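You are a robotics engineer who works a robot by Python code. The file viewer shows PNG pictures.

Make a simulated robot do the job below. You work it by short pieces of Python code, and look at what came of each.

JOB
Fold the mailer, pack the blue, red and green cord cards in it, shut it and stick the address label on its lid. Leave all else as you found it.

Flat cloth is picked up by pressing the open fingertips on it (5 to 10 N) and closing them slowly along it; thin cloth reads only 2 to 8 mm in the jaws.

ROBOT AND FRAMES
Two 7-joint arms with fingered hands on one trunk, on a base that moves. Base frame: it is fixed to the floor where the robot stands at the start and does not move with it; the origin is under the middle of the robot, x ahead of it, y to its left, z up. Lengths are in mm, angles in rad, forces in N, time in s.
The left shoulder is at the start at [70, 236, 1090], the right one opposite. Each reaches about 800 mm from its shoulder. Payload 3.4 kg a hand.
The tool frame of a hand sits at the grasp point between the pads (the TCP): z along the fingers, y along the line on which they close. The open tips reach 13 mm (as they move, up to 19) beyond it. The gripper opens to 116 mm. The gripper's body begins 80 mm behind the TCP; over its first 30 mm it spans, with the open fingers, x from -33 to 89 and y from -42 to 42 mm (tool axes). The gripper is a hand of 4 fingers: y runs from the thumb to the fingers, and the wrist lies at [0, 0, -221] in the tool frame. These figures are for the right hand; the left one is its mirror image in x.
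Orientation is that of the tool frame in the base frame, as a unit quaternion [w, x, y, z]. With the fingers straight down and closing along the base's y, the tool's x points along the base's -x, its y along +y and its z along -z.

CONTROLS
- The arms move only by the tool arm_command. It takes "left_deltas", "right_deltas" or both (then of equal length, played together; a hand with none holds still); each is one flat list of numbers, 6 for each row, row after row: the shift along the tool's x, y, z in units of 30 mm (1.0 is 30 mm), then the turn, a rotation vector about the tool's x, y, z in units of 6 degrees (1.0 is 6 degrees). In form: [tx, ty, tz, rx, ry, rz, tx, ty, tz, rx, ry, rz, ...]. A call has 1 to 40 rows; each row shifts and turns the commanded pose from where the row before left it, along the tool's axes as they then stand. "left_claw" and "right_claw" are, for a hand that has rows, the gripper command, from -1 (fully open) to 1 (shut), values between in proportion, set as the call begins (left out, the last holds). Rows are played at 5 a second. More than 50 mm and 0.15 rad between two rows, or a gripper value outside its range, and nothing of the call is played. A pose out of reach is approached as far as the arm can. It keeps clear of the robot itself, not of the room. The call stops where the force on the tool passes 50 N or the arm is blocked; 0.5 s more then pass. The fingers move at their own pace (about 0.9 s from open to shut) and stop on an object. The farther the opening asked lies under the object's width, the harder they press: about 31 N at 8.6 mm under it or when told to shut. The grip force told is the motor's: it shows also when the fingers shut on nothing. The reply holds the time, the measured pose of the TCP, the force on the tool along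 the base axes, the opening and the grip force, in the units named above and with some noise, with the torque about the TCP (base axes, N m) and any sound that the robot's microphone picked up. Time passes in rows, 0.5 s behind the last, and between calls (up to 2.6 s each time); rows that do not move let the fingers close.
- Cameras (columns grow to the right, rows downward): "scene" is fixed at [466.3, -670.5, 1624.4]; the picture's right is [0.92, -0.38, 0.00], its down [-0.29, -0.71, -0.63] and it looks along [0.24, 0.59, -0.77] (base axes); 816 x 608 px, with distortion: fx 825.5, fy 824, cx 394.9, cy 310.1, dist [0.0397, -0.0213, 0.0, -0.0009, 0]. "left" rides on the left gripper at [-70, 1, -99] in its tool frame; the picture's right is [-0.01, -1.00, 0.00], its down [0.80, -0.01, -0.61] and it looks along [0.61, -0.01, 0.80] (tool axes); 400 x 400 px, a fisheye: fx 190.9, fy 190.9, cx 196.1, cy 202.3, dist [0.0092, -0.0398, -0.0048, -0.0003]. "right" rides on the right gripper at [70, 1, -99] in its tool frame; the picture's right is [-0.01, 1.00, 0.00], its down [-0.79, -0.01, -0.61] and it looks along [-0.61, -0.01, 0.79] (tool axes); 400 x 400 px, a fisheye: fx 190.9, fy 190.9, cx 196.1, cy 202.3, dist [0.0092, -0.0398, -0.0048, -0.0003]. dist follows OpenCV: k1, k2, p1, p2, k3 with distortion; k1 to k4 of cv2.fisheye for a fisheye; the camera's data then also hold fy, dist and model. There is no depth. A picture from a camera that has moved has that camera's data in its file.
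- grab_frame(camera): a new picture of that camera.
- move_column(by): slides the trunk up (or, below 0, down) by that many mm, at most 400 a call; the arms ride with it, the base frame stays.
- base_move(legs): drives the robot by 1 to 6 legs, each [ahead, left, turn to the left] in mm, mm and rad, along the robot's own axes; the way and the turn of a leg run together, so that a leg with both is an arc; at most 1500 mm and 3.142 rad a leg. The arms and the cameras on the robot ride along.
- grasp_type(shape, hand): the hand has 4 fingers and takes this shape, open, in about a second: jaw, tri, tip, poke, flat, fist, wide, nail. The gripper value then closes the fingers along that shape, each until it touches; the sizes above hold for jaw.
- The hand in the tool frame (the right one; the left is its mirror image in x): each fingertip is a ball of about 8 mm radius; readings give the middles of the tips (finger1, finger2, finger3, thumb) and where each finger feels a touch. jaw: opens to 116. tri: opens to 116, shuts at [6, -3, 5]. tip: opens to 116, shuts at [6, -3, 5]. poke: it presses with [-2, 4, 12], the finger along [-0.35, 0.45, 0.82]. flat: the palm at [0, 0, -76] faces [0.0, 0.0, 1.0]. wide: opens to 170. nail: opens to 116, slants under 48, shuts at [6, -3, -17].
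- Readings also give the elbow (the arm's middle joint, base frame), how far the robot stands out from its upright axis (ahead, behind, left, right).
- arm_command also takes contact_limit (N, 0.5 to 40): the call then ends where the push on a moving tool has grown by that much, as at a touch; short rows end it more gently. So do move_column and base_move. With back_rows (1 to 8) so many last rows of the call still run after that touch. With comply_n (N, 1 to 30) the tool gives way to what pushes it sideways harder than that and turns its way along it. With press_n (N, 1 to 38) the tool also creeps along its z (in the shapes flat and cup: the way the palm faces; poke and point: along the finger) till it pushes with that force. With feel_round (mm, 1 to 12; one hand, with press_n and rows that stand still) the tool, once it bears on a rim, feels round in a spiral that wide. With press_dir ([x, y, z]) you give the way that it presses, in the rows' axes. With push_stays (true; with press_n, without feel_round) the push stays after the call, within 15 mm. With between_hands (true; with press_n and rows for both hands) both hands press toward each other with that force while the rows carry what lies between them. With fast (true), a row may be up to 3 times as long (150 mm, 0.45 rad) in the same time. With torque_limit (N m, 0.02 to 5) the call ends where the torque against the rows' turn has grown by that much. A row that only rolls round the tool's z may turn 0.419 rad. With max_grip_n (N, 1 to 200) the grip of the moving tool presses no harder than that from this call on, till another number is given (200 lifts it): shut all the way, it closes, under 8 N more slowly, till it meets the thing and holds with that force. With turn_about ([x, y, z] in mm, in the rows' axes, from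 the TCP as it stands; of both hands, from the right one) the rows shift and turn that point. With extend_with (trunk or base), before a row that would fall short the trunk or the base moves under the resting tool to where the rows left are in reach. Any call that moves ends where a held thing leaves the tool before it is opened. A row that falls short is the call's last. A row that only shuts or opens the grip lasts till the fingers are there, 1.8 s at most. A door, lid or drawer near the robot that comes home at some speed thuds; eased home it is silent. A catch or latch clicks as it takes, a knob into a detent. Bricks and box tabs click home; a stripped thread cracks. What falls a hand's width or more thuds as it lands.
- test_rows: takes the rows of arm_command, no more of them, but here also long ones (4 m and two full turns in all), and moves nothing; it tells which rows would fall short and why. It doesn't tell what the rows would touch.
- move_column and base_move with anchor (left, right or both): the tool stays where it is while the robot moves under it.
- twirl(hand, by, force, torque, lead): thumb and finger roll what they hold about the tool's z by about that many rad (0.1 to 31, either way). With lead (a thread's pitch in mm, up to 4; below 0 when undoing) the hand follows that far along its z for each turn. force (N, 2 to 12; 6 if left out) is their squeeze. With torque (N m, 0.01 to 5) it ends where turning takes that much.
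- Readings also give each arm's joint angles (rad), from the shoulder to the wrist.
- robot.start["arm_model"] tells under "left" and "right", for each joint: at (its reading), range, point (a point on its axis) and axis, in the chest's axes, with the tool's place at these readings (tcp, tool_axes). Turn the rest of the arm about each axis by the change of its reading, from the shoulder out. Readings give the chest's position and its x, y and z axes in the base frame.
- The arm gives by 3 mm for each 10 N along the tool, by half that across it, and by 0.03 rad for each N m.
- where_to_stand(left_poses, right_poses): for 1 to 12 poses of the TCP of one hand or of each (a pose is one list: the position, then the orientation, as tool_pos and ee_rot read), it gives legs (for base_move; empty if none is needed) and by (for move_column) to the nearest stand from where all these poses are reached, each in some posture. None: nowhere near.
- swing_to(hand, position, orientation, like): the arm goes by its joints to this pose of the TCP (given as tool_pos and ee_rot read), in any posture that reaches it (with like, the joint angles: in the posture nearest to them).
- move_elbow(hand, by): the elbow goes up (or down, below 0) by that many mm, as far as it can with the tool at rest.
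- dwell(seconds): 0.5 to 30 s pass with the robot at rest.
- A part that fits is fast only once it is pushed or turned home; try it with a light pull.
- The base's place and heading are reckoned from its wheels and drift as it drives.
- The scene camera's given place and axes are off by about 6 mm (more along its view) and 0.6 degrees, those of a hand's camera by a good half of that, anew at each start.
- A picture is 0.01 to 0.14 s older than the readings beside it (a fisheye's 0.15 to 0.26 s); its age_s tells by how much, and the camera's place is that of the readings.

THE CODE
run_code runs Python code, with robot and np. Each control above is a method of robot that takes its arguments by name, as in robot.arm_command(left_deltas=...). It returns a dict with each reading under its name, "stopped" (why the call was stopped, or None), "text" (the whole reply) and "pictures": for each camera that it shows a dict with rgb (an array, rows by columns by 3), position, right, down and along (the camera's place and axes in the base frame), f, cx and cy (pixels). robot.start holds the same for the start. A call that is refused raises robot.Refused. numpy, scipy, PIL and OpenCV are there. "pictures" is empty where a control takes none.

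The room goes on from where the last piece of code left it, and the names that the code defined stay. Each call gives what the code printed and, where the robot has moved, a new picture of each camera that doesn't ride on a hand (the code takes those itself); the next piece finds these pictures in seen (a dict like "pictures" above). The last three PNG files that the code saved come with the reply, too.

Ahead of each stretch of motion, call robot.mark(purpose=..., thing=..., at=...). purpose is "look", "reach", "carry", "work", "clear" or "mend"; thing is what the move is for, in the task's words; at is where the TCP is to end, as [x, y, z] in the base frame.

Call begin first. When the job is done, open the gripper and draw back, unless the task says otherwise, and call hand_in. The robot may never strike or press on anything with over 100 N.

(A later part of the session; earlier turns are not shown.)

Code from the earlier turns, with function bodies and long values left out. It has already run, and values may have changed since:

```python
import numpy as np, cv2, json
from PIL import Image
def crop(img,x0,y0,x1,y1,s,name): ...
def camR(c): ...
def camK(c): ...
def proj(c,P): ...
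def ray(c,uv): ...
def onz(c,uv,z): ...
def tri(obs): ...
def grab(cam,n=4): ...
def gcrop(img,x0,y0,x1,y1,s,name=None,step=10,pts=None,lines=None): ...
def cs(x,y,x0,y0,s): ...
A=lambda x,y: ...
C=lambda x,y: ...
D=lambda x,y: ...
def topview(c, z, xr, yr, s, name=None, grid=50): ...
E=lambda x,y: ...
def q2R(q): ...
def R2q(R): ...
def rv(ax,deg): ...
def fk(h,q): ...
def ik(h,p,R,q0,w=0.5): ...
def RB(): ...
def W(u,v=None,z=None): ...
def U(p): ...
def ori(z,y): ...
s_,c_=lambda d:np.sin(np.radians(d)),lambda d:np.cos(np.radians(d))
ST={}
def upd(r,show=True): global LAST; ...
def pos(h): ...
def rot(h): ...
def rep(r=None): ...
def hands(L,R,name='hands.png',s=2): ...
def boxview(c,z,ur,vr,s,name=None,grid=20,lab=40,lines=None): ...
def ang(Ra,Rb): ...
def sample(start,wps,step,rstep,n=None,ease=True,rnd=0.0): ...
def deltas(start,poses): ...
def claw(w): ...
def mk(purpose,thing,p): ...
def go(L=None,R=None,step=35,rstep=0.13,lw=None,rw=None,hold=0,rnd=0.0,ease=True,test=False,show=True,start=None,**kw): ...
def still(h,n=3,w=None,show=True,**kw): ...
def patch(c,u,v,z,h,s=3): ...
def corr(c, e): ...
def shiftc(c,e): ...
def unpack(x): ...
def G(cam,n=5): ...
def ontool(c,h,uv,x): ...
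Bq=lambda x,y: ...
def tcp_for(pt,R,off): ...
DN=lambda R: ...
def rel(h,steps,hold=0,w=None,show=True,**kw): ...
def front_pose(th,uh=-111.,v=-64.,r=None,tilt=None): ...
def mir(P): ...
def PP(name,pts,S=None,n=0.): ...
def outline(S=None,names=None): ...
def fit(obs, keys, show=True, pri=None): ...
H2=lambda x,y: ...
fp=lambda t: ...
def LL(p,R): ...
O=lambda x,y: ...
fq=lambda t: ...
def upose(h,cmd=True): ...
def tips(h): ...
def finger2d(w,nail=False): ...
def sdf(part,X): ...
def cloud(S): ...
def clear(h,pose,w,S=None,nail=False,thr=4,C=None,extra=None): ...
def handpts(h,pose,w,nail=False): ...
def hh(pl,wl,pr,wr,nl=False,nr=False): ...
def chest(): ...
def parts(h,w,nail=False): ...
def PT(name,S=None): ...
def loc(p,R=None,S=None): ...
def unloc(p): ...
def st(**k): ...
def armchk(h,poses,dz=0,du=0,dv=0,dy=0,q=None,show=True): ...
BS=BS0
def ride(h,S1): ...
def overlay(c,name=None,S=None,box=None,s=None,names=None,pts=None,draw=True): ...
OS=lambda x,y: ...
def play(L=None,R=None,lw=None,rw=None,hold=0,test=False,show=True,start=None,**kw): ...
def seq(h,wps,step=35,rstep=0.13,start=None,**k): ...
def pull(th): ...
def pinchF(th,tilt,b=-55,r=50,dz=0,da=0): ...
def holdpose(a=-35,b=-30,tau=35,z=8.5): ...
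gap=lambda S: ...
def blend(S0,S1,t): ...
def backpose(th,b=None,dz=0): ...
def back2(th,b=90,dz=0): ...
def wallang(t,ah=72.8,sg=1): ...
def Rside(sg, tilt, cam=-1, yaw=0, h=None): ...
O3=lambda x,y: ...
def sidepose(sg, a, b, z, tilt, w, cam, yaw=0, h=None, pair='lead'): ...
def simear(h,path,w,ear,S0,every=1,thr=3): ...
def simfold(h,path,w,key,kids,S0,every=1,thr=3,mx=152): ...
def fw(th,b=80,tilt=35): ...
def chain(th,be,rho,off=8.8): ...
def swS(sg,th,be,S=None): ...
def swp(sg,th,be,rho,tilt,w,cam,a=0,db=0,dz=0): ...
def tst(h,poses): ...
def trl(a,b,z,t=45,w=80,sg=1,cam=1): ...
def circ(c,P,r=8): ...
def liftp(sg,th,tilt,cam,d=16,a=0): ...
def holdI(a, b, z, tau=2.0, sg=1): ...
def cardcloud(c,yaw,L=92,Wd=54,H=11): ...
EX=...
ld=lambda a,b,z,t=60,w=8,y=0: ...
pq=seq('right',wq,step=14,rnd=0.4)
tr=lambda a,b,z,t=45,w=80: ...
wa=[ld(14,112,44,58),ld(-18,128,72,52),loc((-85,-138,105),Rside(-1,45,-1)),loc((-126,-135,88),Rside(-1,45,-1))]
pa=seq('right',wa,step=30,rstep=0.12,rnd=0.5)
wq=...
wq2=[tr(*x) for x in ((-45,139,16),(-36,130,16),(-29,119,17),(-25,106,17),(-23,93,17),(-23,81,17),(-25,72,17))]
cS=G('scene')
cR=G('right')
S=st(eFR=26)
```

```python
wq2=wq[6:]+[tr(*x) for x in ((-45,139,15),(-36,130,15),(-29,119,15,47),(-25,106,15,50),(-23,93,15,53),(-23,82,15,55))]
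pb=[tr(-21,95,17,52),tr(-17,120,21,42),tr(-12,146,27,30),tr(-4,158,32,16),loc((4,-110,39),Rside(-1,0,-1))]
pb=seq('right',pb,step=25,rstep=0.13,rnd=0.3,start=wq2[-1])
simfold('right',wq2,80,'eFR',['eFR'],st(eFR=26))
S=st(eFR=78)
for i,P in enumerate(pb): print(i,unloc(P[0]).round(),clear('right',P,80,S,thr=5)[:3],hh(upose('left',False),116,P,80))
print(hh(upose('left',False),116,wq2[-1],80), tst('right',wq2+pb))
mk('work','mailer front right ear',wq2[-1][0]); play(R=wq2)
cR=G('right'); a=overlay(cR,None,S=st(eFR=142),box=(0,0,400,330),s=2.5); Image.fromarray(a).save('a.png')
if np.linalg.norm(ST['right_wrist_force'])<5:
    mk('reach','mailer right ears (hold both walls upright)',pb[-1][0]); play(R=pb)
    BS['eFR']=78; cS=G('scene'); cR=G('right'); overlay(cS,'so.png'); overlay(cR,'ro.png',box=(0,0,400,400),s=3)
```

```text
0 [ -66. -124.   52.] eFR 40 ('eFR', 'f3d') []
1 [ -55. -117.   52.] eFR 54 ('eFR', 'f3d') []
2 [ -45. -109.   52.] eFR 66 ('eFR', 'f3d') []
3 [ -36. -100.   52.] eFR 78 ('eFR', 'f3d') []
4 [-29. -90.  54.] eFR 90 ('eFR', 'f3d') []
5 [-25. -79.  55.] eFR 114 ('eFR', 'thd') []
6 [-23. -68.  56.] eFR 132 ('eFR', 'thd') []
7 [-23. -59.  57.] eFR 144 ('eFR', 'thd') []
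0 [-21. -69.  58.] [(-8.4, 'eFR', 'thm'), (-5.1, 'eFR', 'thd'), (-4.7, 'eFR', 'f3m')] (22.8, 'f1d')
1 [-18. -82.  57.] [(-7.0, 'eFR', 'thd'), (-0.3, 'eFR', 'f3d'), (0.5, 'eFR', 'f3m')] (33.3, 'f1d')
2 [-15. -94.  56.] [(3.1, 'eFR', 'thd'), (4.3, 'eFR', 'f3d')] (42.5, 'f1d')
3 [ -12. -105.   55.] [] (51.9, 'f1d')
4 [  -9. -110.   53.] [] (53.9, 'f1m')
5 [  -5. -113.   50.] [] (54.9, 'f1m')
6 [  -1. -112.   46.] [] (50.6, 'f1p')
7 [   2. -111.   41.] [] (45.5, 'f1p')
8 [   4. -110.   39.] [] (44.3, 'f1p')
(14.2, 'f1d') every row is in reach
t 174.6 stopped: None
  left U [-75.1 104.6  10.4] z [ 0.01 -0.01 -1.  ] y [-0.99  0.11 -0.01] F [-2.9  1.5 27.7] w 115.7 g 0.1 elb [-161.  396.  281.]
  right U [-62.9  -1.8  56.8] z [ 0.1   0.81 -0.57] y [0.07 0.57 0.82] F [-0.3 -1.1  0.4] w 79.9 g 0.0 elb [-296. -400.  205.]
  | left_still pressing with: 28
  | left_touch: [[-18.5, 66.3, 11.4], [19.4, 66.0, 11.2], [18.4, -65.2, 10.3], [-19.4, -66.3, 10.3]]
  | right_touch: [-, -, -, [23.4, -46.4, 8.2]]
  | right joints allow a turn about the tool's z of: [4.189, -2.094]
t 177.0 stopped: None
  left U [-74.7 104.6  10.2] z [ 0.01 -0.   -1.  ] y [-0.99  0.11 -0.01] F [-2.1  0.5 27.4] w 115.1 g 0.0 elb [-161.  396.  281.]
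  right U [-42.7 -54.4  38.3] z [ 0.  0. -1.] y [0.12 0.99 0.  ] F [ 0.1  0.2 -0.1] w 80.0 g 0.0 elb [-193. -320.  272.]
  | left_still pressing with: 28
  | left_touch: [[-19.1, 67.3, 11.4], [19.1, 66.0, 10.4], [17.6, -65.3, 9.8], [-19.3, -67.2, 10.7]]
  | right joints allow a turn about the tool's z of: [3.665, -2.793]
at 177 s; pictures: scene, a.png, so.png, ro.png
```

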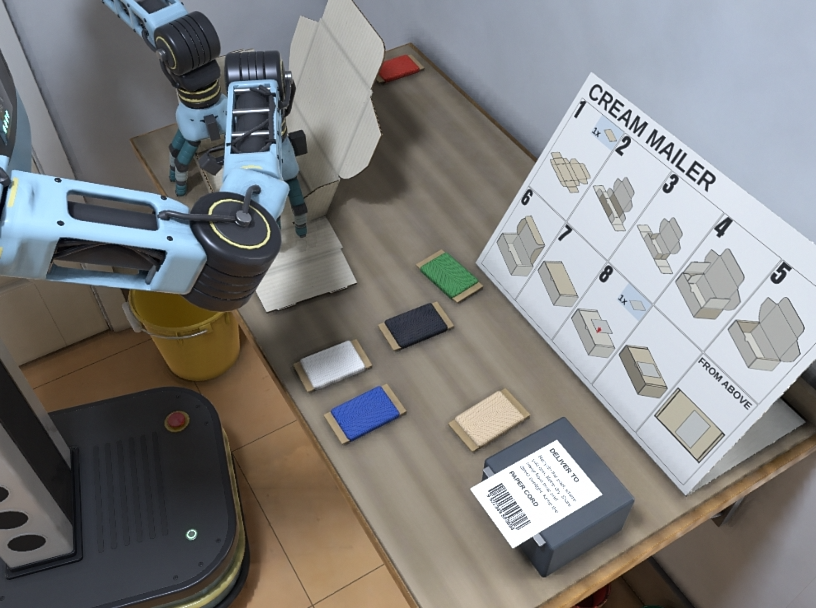

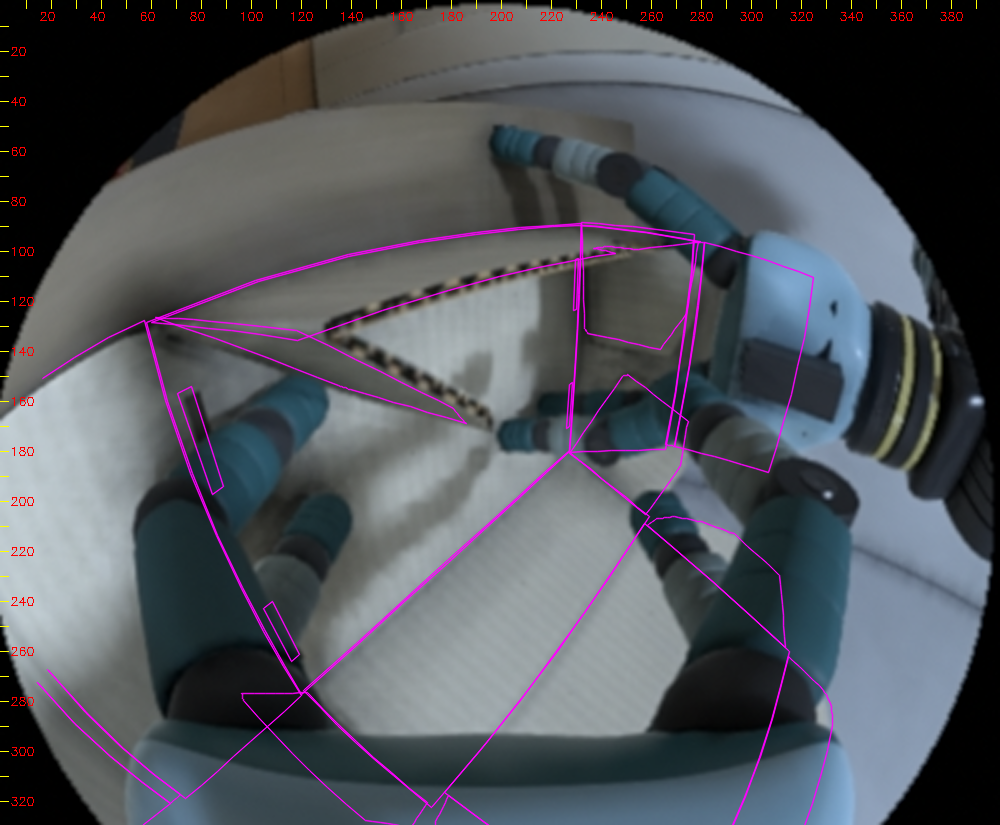

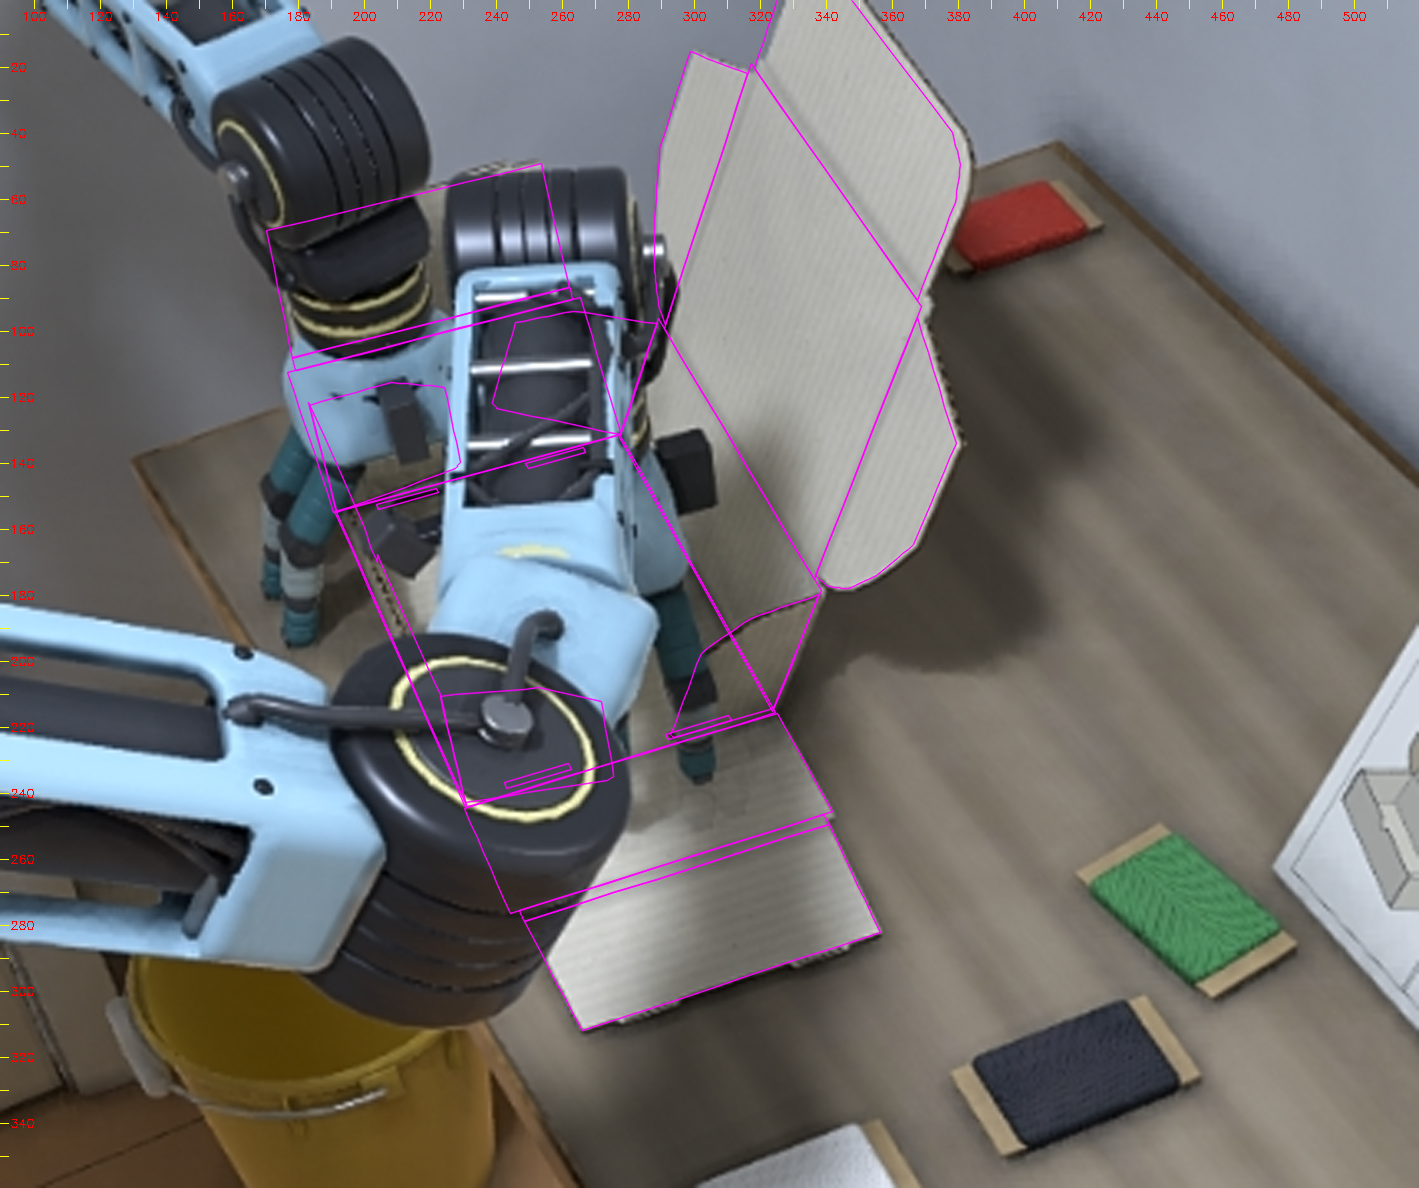

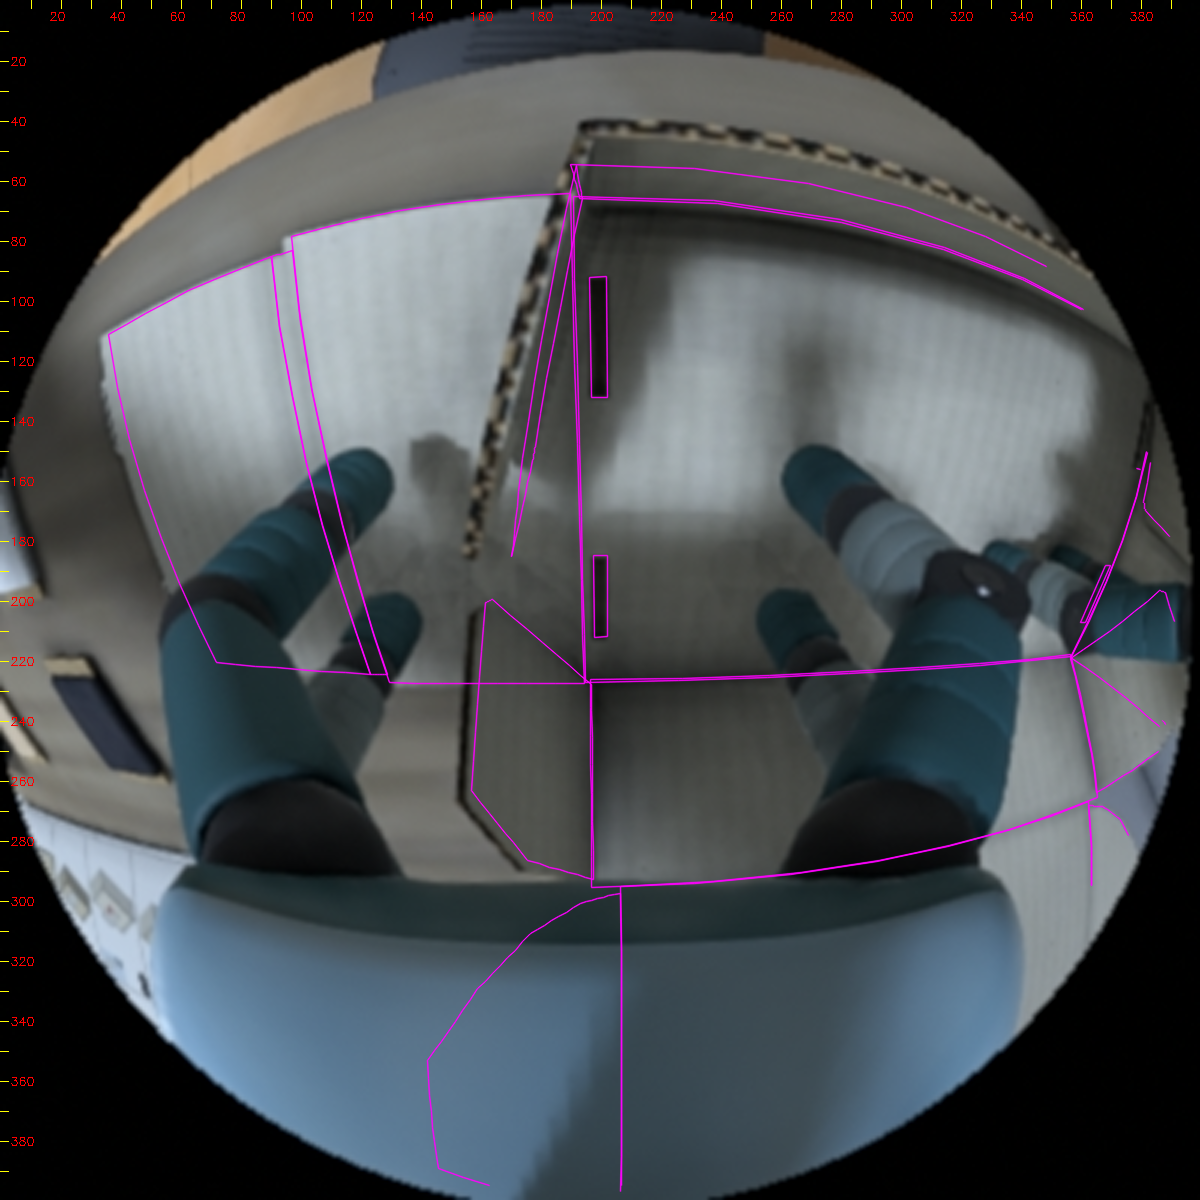

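```python
BS.update(F=85,eFR=71,eBR=66)
fit([(cR,O3(585,127),'F',(-139.7,-108.5)),(cR,O3(470,557),'eFR',(-122,-175)),(cR,O3(478,600),'eBR',(76,-174.5)),(cR,O3(462,800),'eBR',(122,-175)),(cR,O3(522,866),'eBR',(135,-150)),(cS,OS(963,445),'wR',(253,-159.5)),(cS,OS(693,52),'wL',(253,159.5)),
 (cR,O3(598,277),'base',(-52.8,-104.8)),(cR,O3(599,398),'base',(-22.8,-104.8)),(cR,O3(600,556),'base',(22.8,-104.8)),(cR,O3(601,637),'base',(52.8,-104.8))],['F','eFR','eBR','B','u','v'])
overlay(cR,'ro.png',box=(110,30,290,300),s=4.5,names=['F','eFR','eBR','B'])
def margin(name,a,z,S):
    R,t=PT(name,S); q=R.T@(loc((a,-110,z))[0]-t); r=abs(q[0])-72.8; s=-q[1]-108.5
    return min(66.5-s,r-1.7,49.2+(66.5-s)*0.52-r)
best=[]
for e in (86,):
    S=st(eFR=e,eBR=e)
    for a in np.arange(-4,12,1.):
        for z in np.arange(24,48,1.): best.append((round(min(margin('eFR',a-19,z,S),margin('eBR',a+19,z,S)),1),a,z))
print(sorted(best)[::-1][:6]); print(unloc(tips('right')).round(1))
```

```text
{'F': 85.4, 'eFR': 72.7, 'eBR': 65.8, 'B': 65.3, 'u': -34.5, 'v': 53.2} [1.6 1.9 1.4 0.8 0.8 1.  0.8 0.3 0.2 0.2 0. ]
[(np.float64(6.6), np.float64(3.0), np.float64(33.0)), (np.float64(6.3), np.float64(4.0), np.float64(33.0)), (np.float64(6.3), np.float64(4.0), np.float64(32.0)), (np.float64(6.2), np.float64(4.0), np.float64(34.0)), (np.float64(6.2), np.float64(3.0), np.float64(34.0)), (np.float64(6.1), np.float64(4.0), np.float64(35.0))]
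[[ -14.7  -59.7   33.3]
 [  23.3  -60.    33.7]
 [  23.7 -156.3   33.3]
 [ -14.8 -155.4   33.6]]
at 177 s; pictures: ro.png
```

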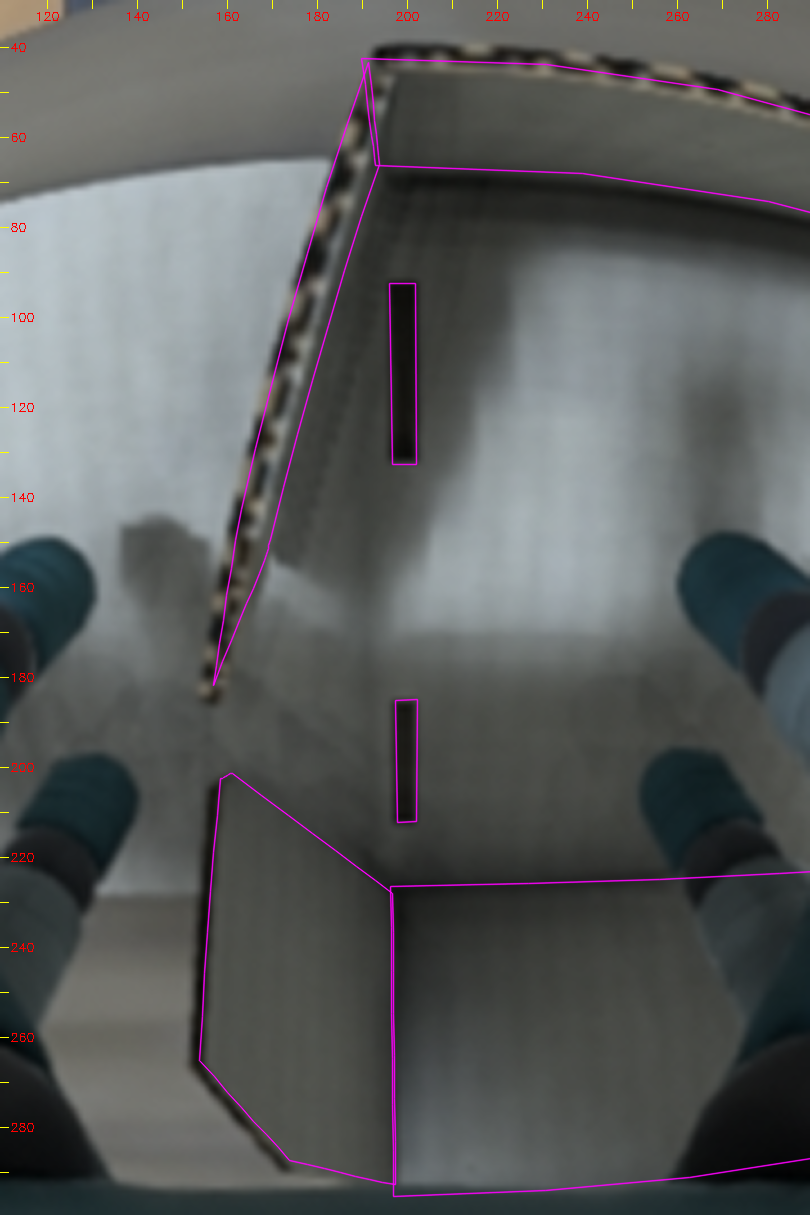

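```python
cS=G('scene'); cR=G('right'); cL=G('left')
overlay(cS,'s.png'); overlay(cR,'r.png',box=(0,0,400,400),s=3); overlay(cL,'l.png',box=(0,0,400,400),s=3)
rep()
print(unloc(tips('right')).round(1)); print(unloc(tips('left')).round(1))
```

```text
t 177.0 stopped: None
  left U [-74.7 104.6  10.2] z [ 0.01 -0.   -1.  ] y [-0.99  0.11 -0.01] F [-2.1  0.5 27.4] w 115.1 g 0.0 elb [-161.  396.  281.]
  right U [-42.7 -54.4  38.3] z [ 0.  0. -1.] y [0.12 0.99 0.  ] F [ 0.1  0.2 -0.1] w 80.0 g 0.0 elb [-193. -320.  272.]
  | left_still pressing with: 28
  | left_touch: [[-19.1, 67.3, 11.4], [19.1, 66.0, 10.4], [17.6, -65.3, 9.8], [-19.3, -67.2, 10.7]]
  | right joints allow a turn about the tool's z of: [3.665, -2.793]
[[ -14.7  -59.7   33.3]
 [  23.3  -60.    33.7]
 [  23.7 -156.3   33.3]
 [ -14.8 -155.4   33.6]]
[[-113.    64.8    4.3]
 [-111.5   27.2    5.8]
 [  20.2   26.8    6. ]
 [  20.    65.8    7.6]]
at 177 s; pictures: s.png, r.png, l.png
```

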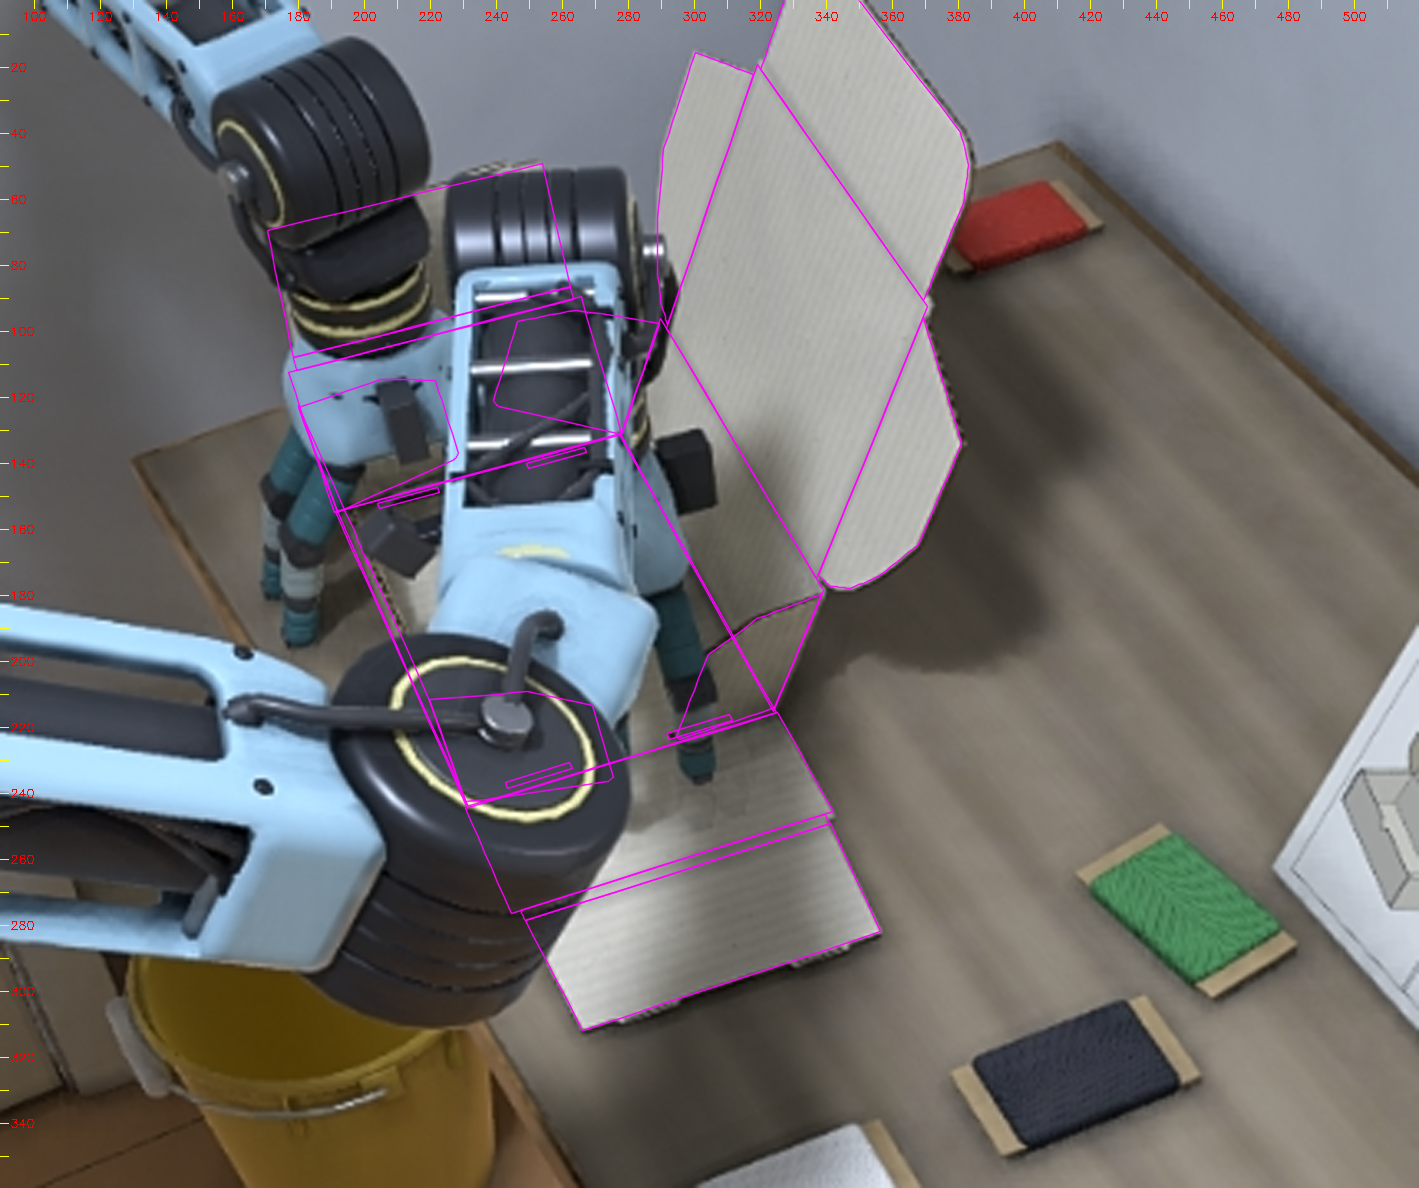

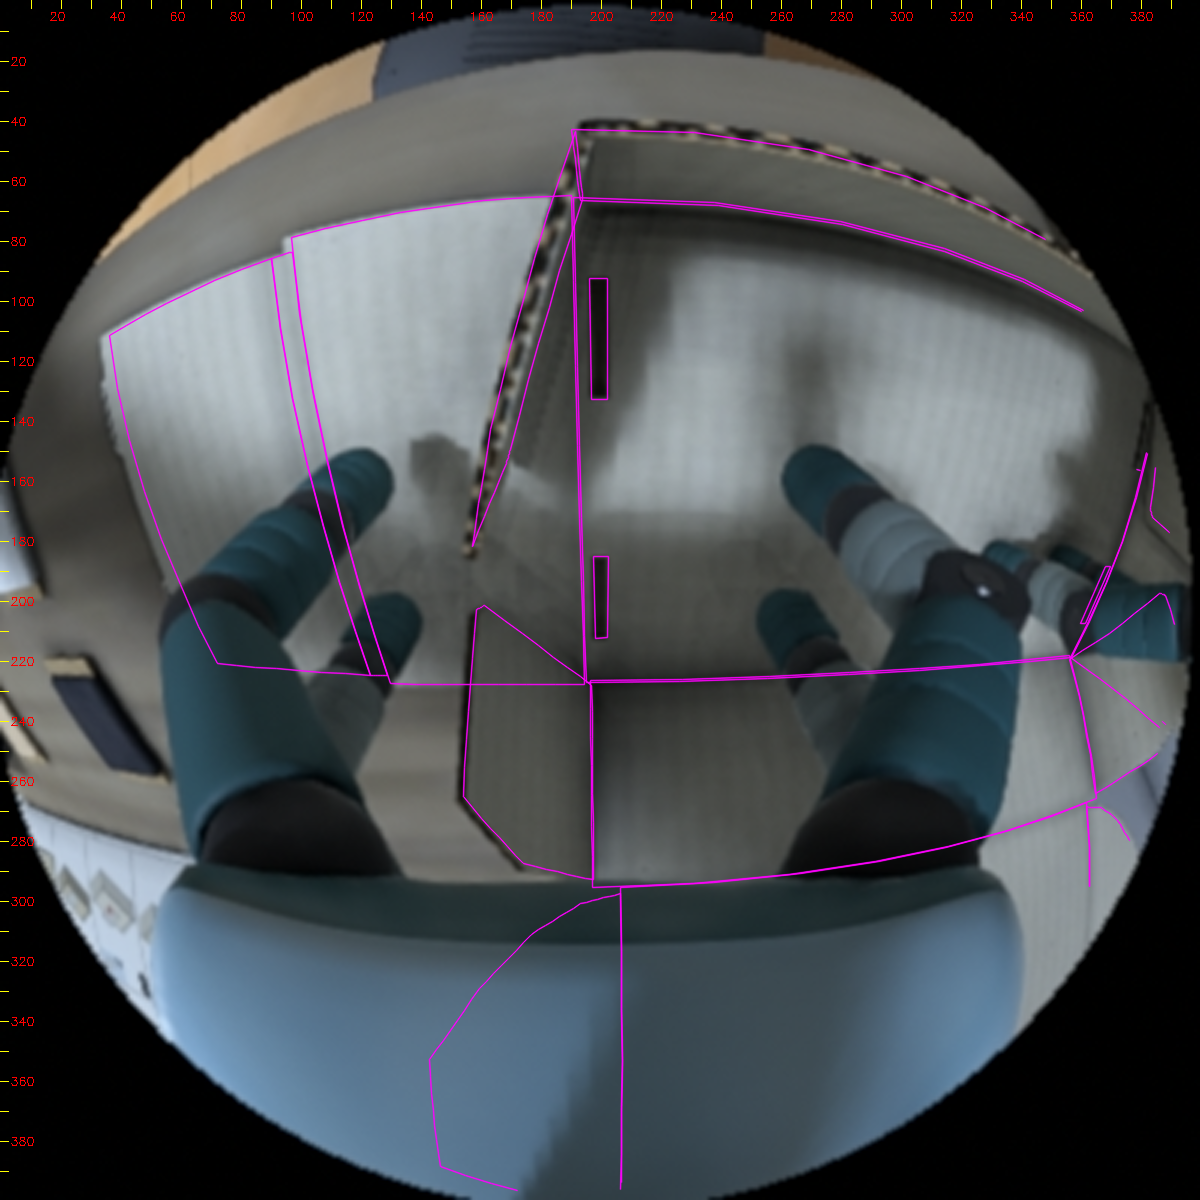

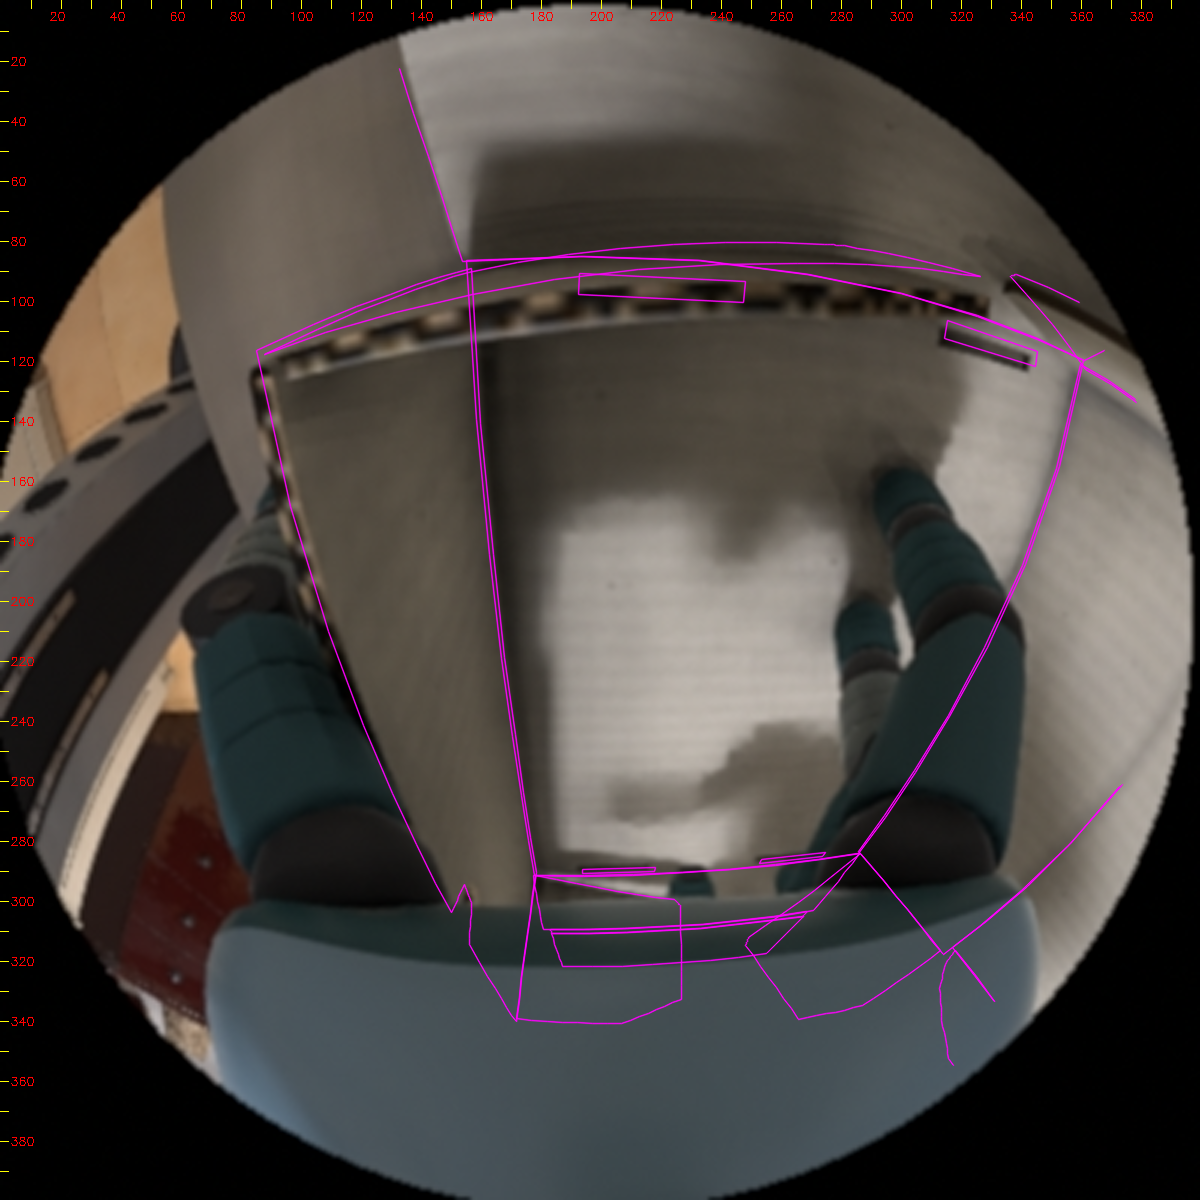

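```python
Rr=Rside(-1,0,-1)
P=loc((3.8,-111,38),Rr)
mk('reach','right ears of the mailer',P[0])
r=play(R=[P],rw=0,hold=7,max_grip_n=14)
print(unloc(tips('right')).round(1))
cS=G('scene'); cR=G('right')
overlay(cR,'r.png',box=(0,0,400,400),s=3,S=st(eFR=88,eBR=88))
```

```text
t 179.1 stopped: None
  left U [-74.7 104.7  10.4] z [ 0.01 -0.01 -1.  ] y [-0.99  0.11 -0.01] F [-1.9  2.3 28.9] w 114.9 g 0.0 elb [-161.  395.  279.]
  right U [-44.2 -58.8  39. ] z [-0. -0. -1.] y [ 0.12  0.99 -0.  ] F [ 0.4 -0.6  0. ] w 20.5 g 0.0 elb [-196. -323.  270.]
  | left_mean force: [-2.73, 0.76, 28.41]
  | left_still pressing with: 28
  | left_touch: [[-18.4, 65.9, 11.2], [18.6, 66.3, 10.2], [18.1, -67.1, 9.8], [-19.5, -65.8, 10.5]]
  | right_mean force: [0.07, -0.07, -0.11]
  | right joints allow a turn about the tool's z of: [3.665, -2.793]
[[ -15.4  -91.9   33.5]
 [  22.7  -91.6   34.1]
 [  22.6 -134.2   33.8]
 [ -15.  -128.3   34.2]]
at 180 s; pictures: scene, r.png
```

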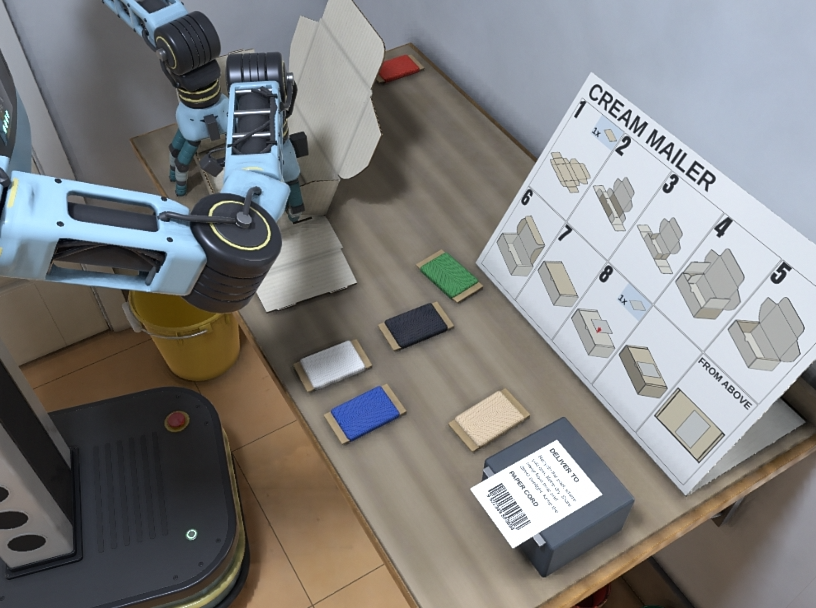

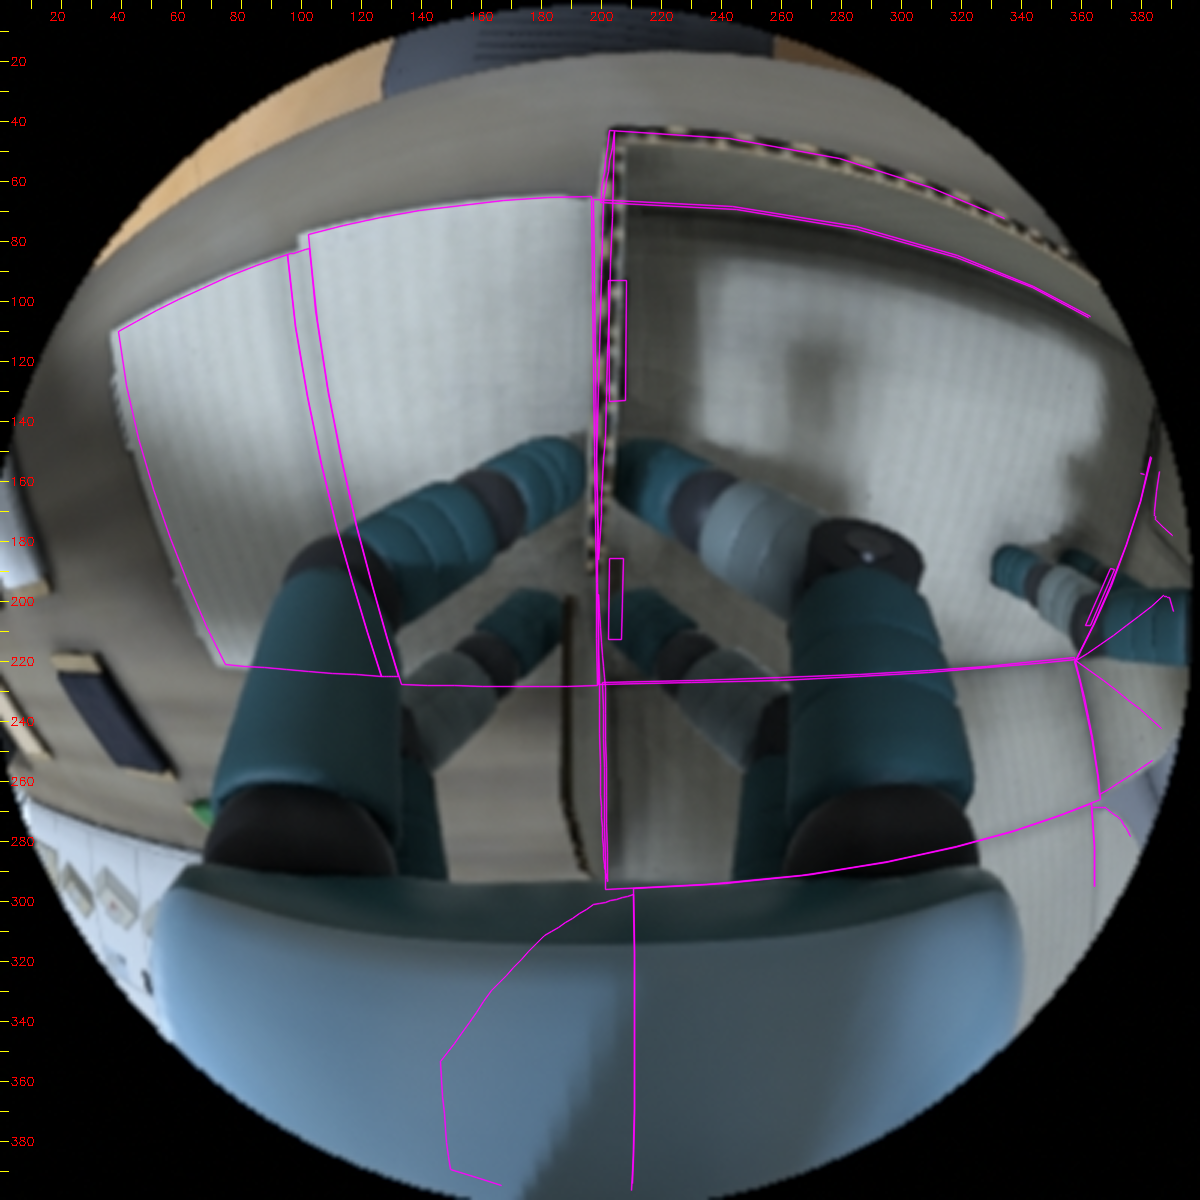

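```python
r=still('right',4)
print(unloc(tips('right')).round(1))
cR=G('right')
overlay(cR,'r.png',box=(100,20,320,320),s=4,S=st(eFR=88,eBR=88),draw=False)
```

```text
t 182.1 stopped: None
  left U [-74.9 104.6  10.4] z [ 0.01 -0.   -1.  ] y [-0.99  0.11 -0.01] F [-3.   1.3 29.4] w 115.7 g 0.1 elb [-162.  396.  282.]
  right U [-44.2 -59.2  38.7] z [-0. -0. -1.] y [ 0.12  0.99 -0.  ] F [ 0.6 -0.4 -0.1] w 0.5 g 13.5 elb [-194. -322.  270.]
  | left_mean force: [-3.24, 0.54, 28.11]
  | left_still pressing with: 28
  | left_touch: [[-19.1, 65.8, 11.0], [19.2, 66.0, 10.8], [18.9, -65.9, 10.8], [-19.4, -66.7, 9.5]]
  | right_mean force: [0.49, -0.27, 0.19]
  | right_touch: [[19.1, 2.8, 4.3], [-18.2, 1.3, 3.9], [-17.8, -2.4, 3.9], [19.1, 0.2, 4.5]]
  | right joints allow a turn about the tool's z of: [3.665, -2.793]
[[ -15.4 -103.3   34.9]
 [  22.8 -106.9   34.1]
 [  22.9 -120.1   34.2]
 [ -15.3 -118.    34.4]]
at 182 s; pictures: scene, r.png
```

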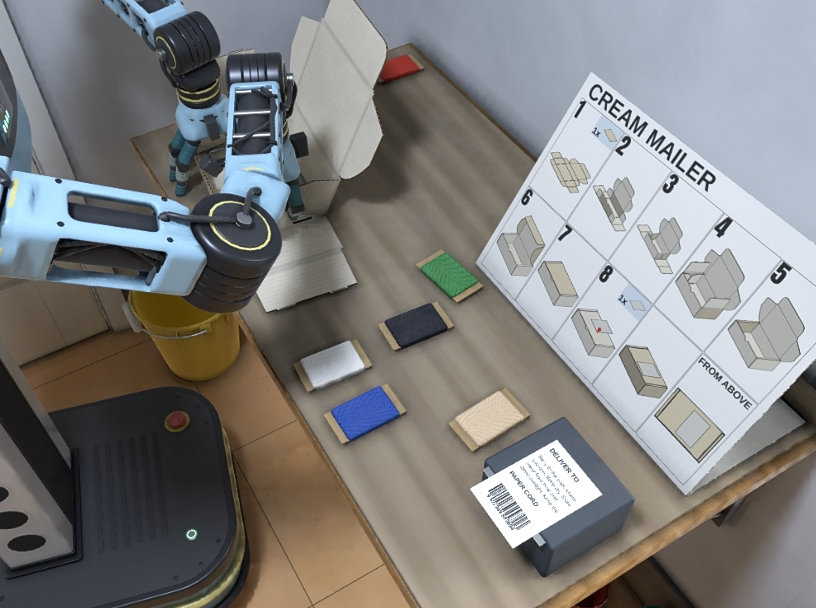

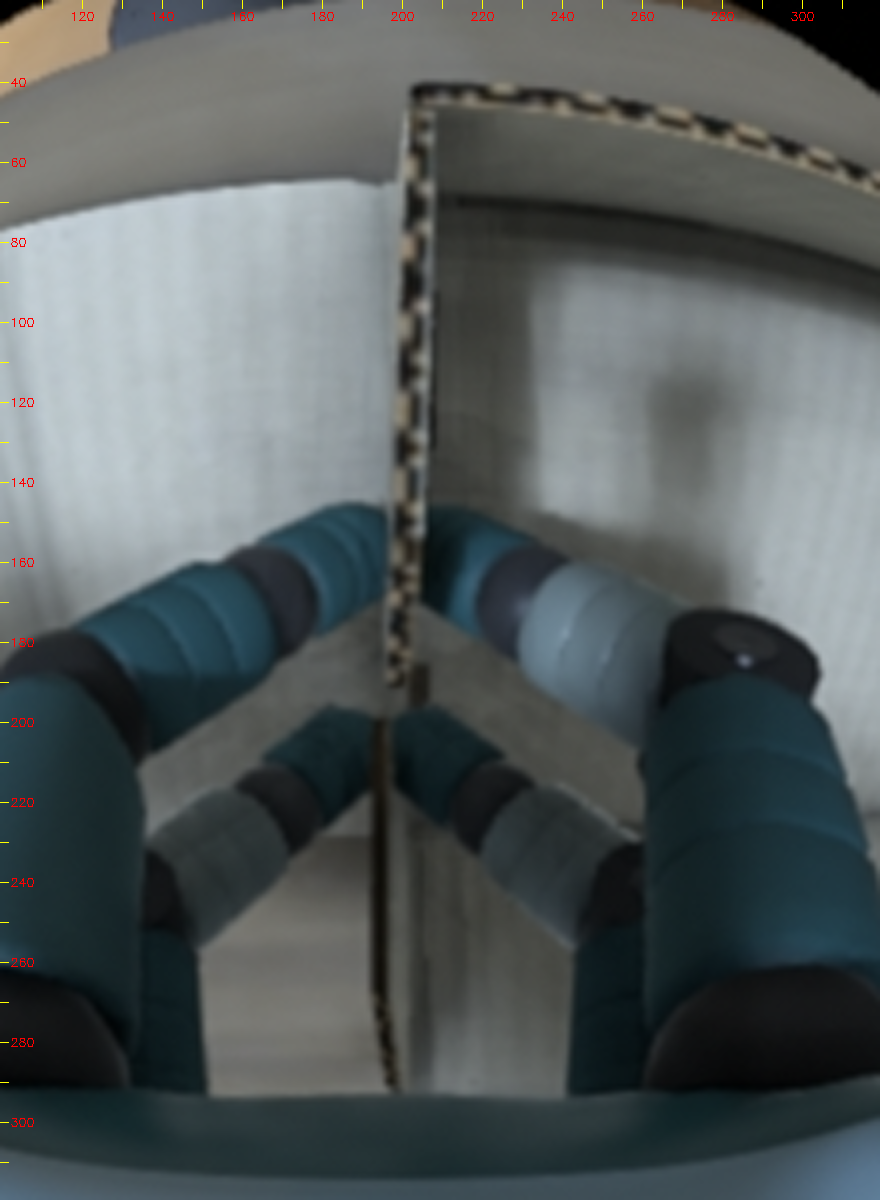

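```python
p0=unloc(upose('right',False)[0]); print(p0)
S1=st(B=90,F=90,eFR=90,eBR=90)
rr,ss=9.7,59.3
path=[]
for Bd in np.linspace(65.3,90,7)[1:]:
    f=lambda B:np.array([72.8+rr*c_(B)-ss*s_(B),rr*s_(B)+ss*c_(B)])
    d=f(Bd)-f(65.3); k=(Bd-65.3)/24.7
    path.append(loc((p0[0]+d[0]*0.9,p0[1]+2*k,p0[2]+d[1]),Rr))
print([unloc(p[0]).round(1) for p in path])
print(clear('right',path[-1],0,S1,thr=12)[:12])
print(hh(upose('left'),116,path[-1],0))
print(clear('left',upose('left',False),116,S1,thr=6)[:12])
print(tst('right',path))
```

```text
[   3.53411484 -112.76003915   38.7       ]
[array([   1.5, -112.4,   35. ]), array([  -0.3, -112.1,   31.2]), array([  -1.9, -111.8,   27.3]), array([  -3.2, -111.4,   23.2]), array([  -4.2, -111.1,   19. ]), array([  -5. , -110.8,   14.8])]
[(-3.2, 'eBR', 'f2d'), (-2.9, 'eFR', 'f1d'), (0.9, 'oR', 'f3d'), (1.0, 'base', 'f1d'), (1.0, 'base', 'f2d'), (1.0, 'oR', 'thd'), (1.4, 'eBR', 'f3d'), (1.5, 'eFR', 'thd'), (2.8, 'table', 'f3d'), (2.9, 'table', 'f2d'), (3.5, 'table', 'f1d'), (3.6, 'oR', 'f1d')]
(59.9, 'wrist')
[(-2.6, 'base', 'thd'), (-2.3, 'table', 'f2d'), (-2.2, 'base', 'f3d'), (-1.6, 'table', 'f1d'), (-0.5, 'table', 'f3d'), (-0.4, 'table', 'thd'), (1.0, 'F', 'f2p'), (1.2, 'F', 'f1p')]
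every row is in reach
at 182 s; pictures: scene
```

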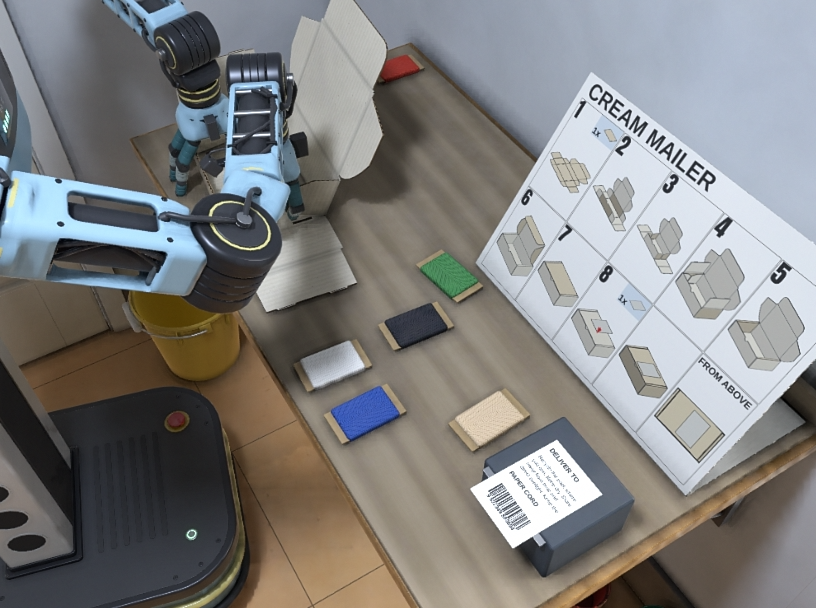

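```python
path=[(p+loc((0,0.6*(i+1)/6,0))[0]-loc((0,0,0))[0],R) for i,(p,R) in enumerate(path)]
mk('work','front and back walls upright by their right ears',path[-1][0])
r=play(R=path,hold=1,contact_limit=30)
print(unloc(tips('right')).round(1))
cS=G('scene'); cR=G('right'); cL=G('left')
overlay(cS,'s.png',S=S1); overlay(cR,'r.png',box=(0,0,400,400),s=3,S=S1); overlay(cL,'l.png',box=(0,0,400,400),s=3,S=S1)
```

```text
t 183.8 stopped: None
  left U [-74.9 104.6  10.5] z [ 0.01 -0.01 -1.  ] y [-0.99  0.12 -0.01] F [-1.3  0.8 27.3] w 115.7 g 0.1 elb [-160.  398.  280.]
  right U [-50.9 -56.8  24. ] z [ 0.    0.01 -1.  ] y [0.12 0.99 0.01] F [ 7.2 -2.4 24. ] w 0.5 g 13.9 elb [-197. -322.  265.]
  | left_still pressing with: 28
  | left_touch: [[-19.2, 66.6, 10.9], [19.5, 66.1, 11.8], [19.3, -66.2, 10.0], [-19.0, -66.8, 9.6]]
  | right_touch: [[18.5, 2.9, 2.5], [-19.5, 1.4, 4.2], [-17.5, -1.5, 3.8], [18.3, -0.1, 3.2]]
  | right joints allow a turn about the tool's z of: [3.665, -2.793]
[[ -21.7 -104.3   21.3]
 [  15.9 -105.3   19.6]
 [  16.  -118.5   19.6]
 [ -21.8 -114.7   21.6]]
at 184 s; pictures: scene, s.png, r.png, l.png
```

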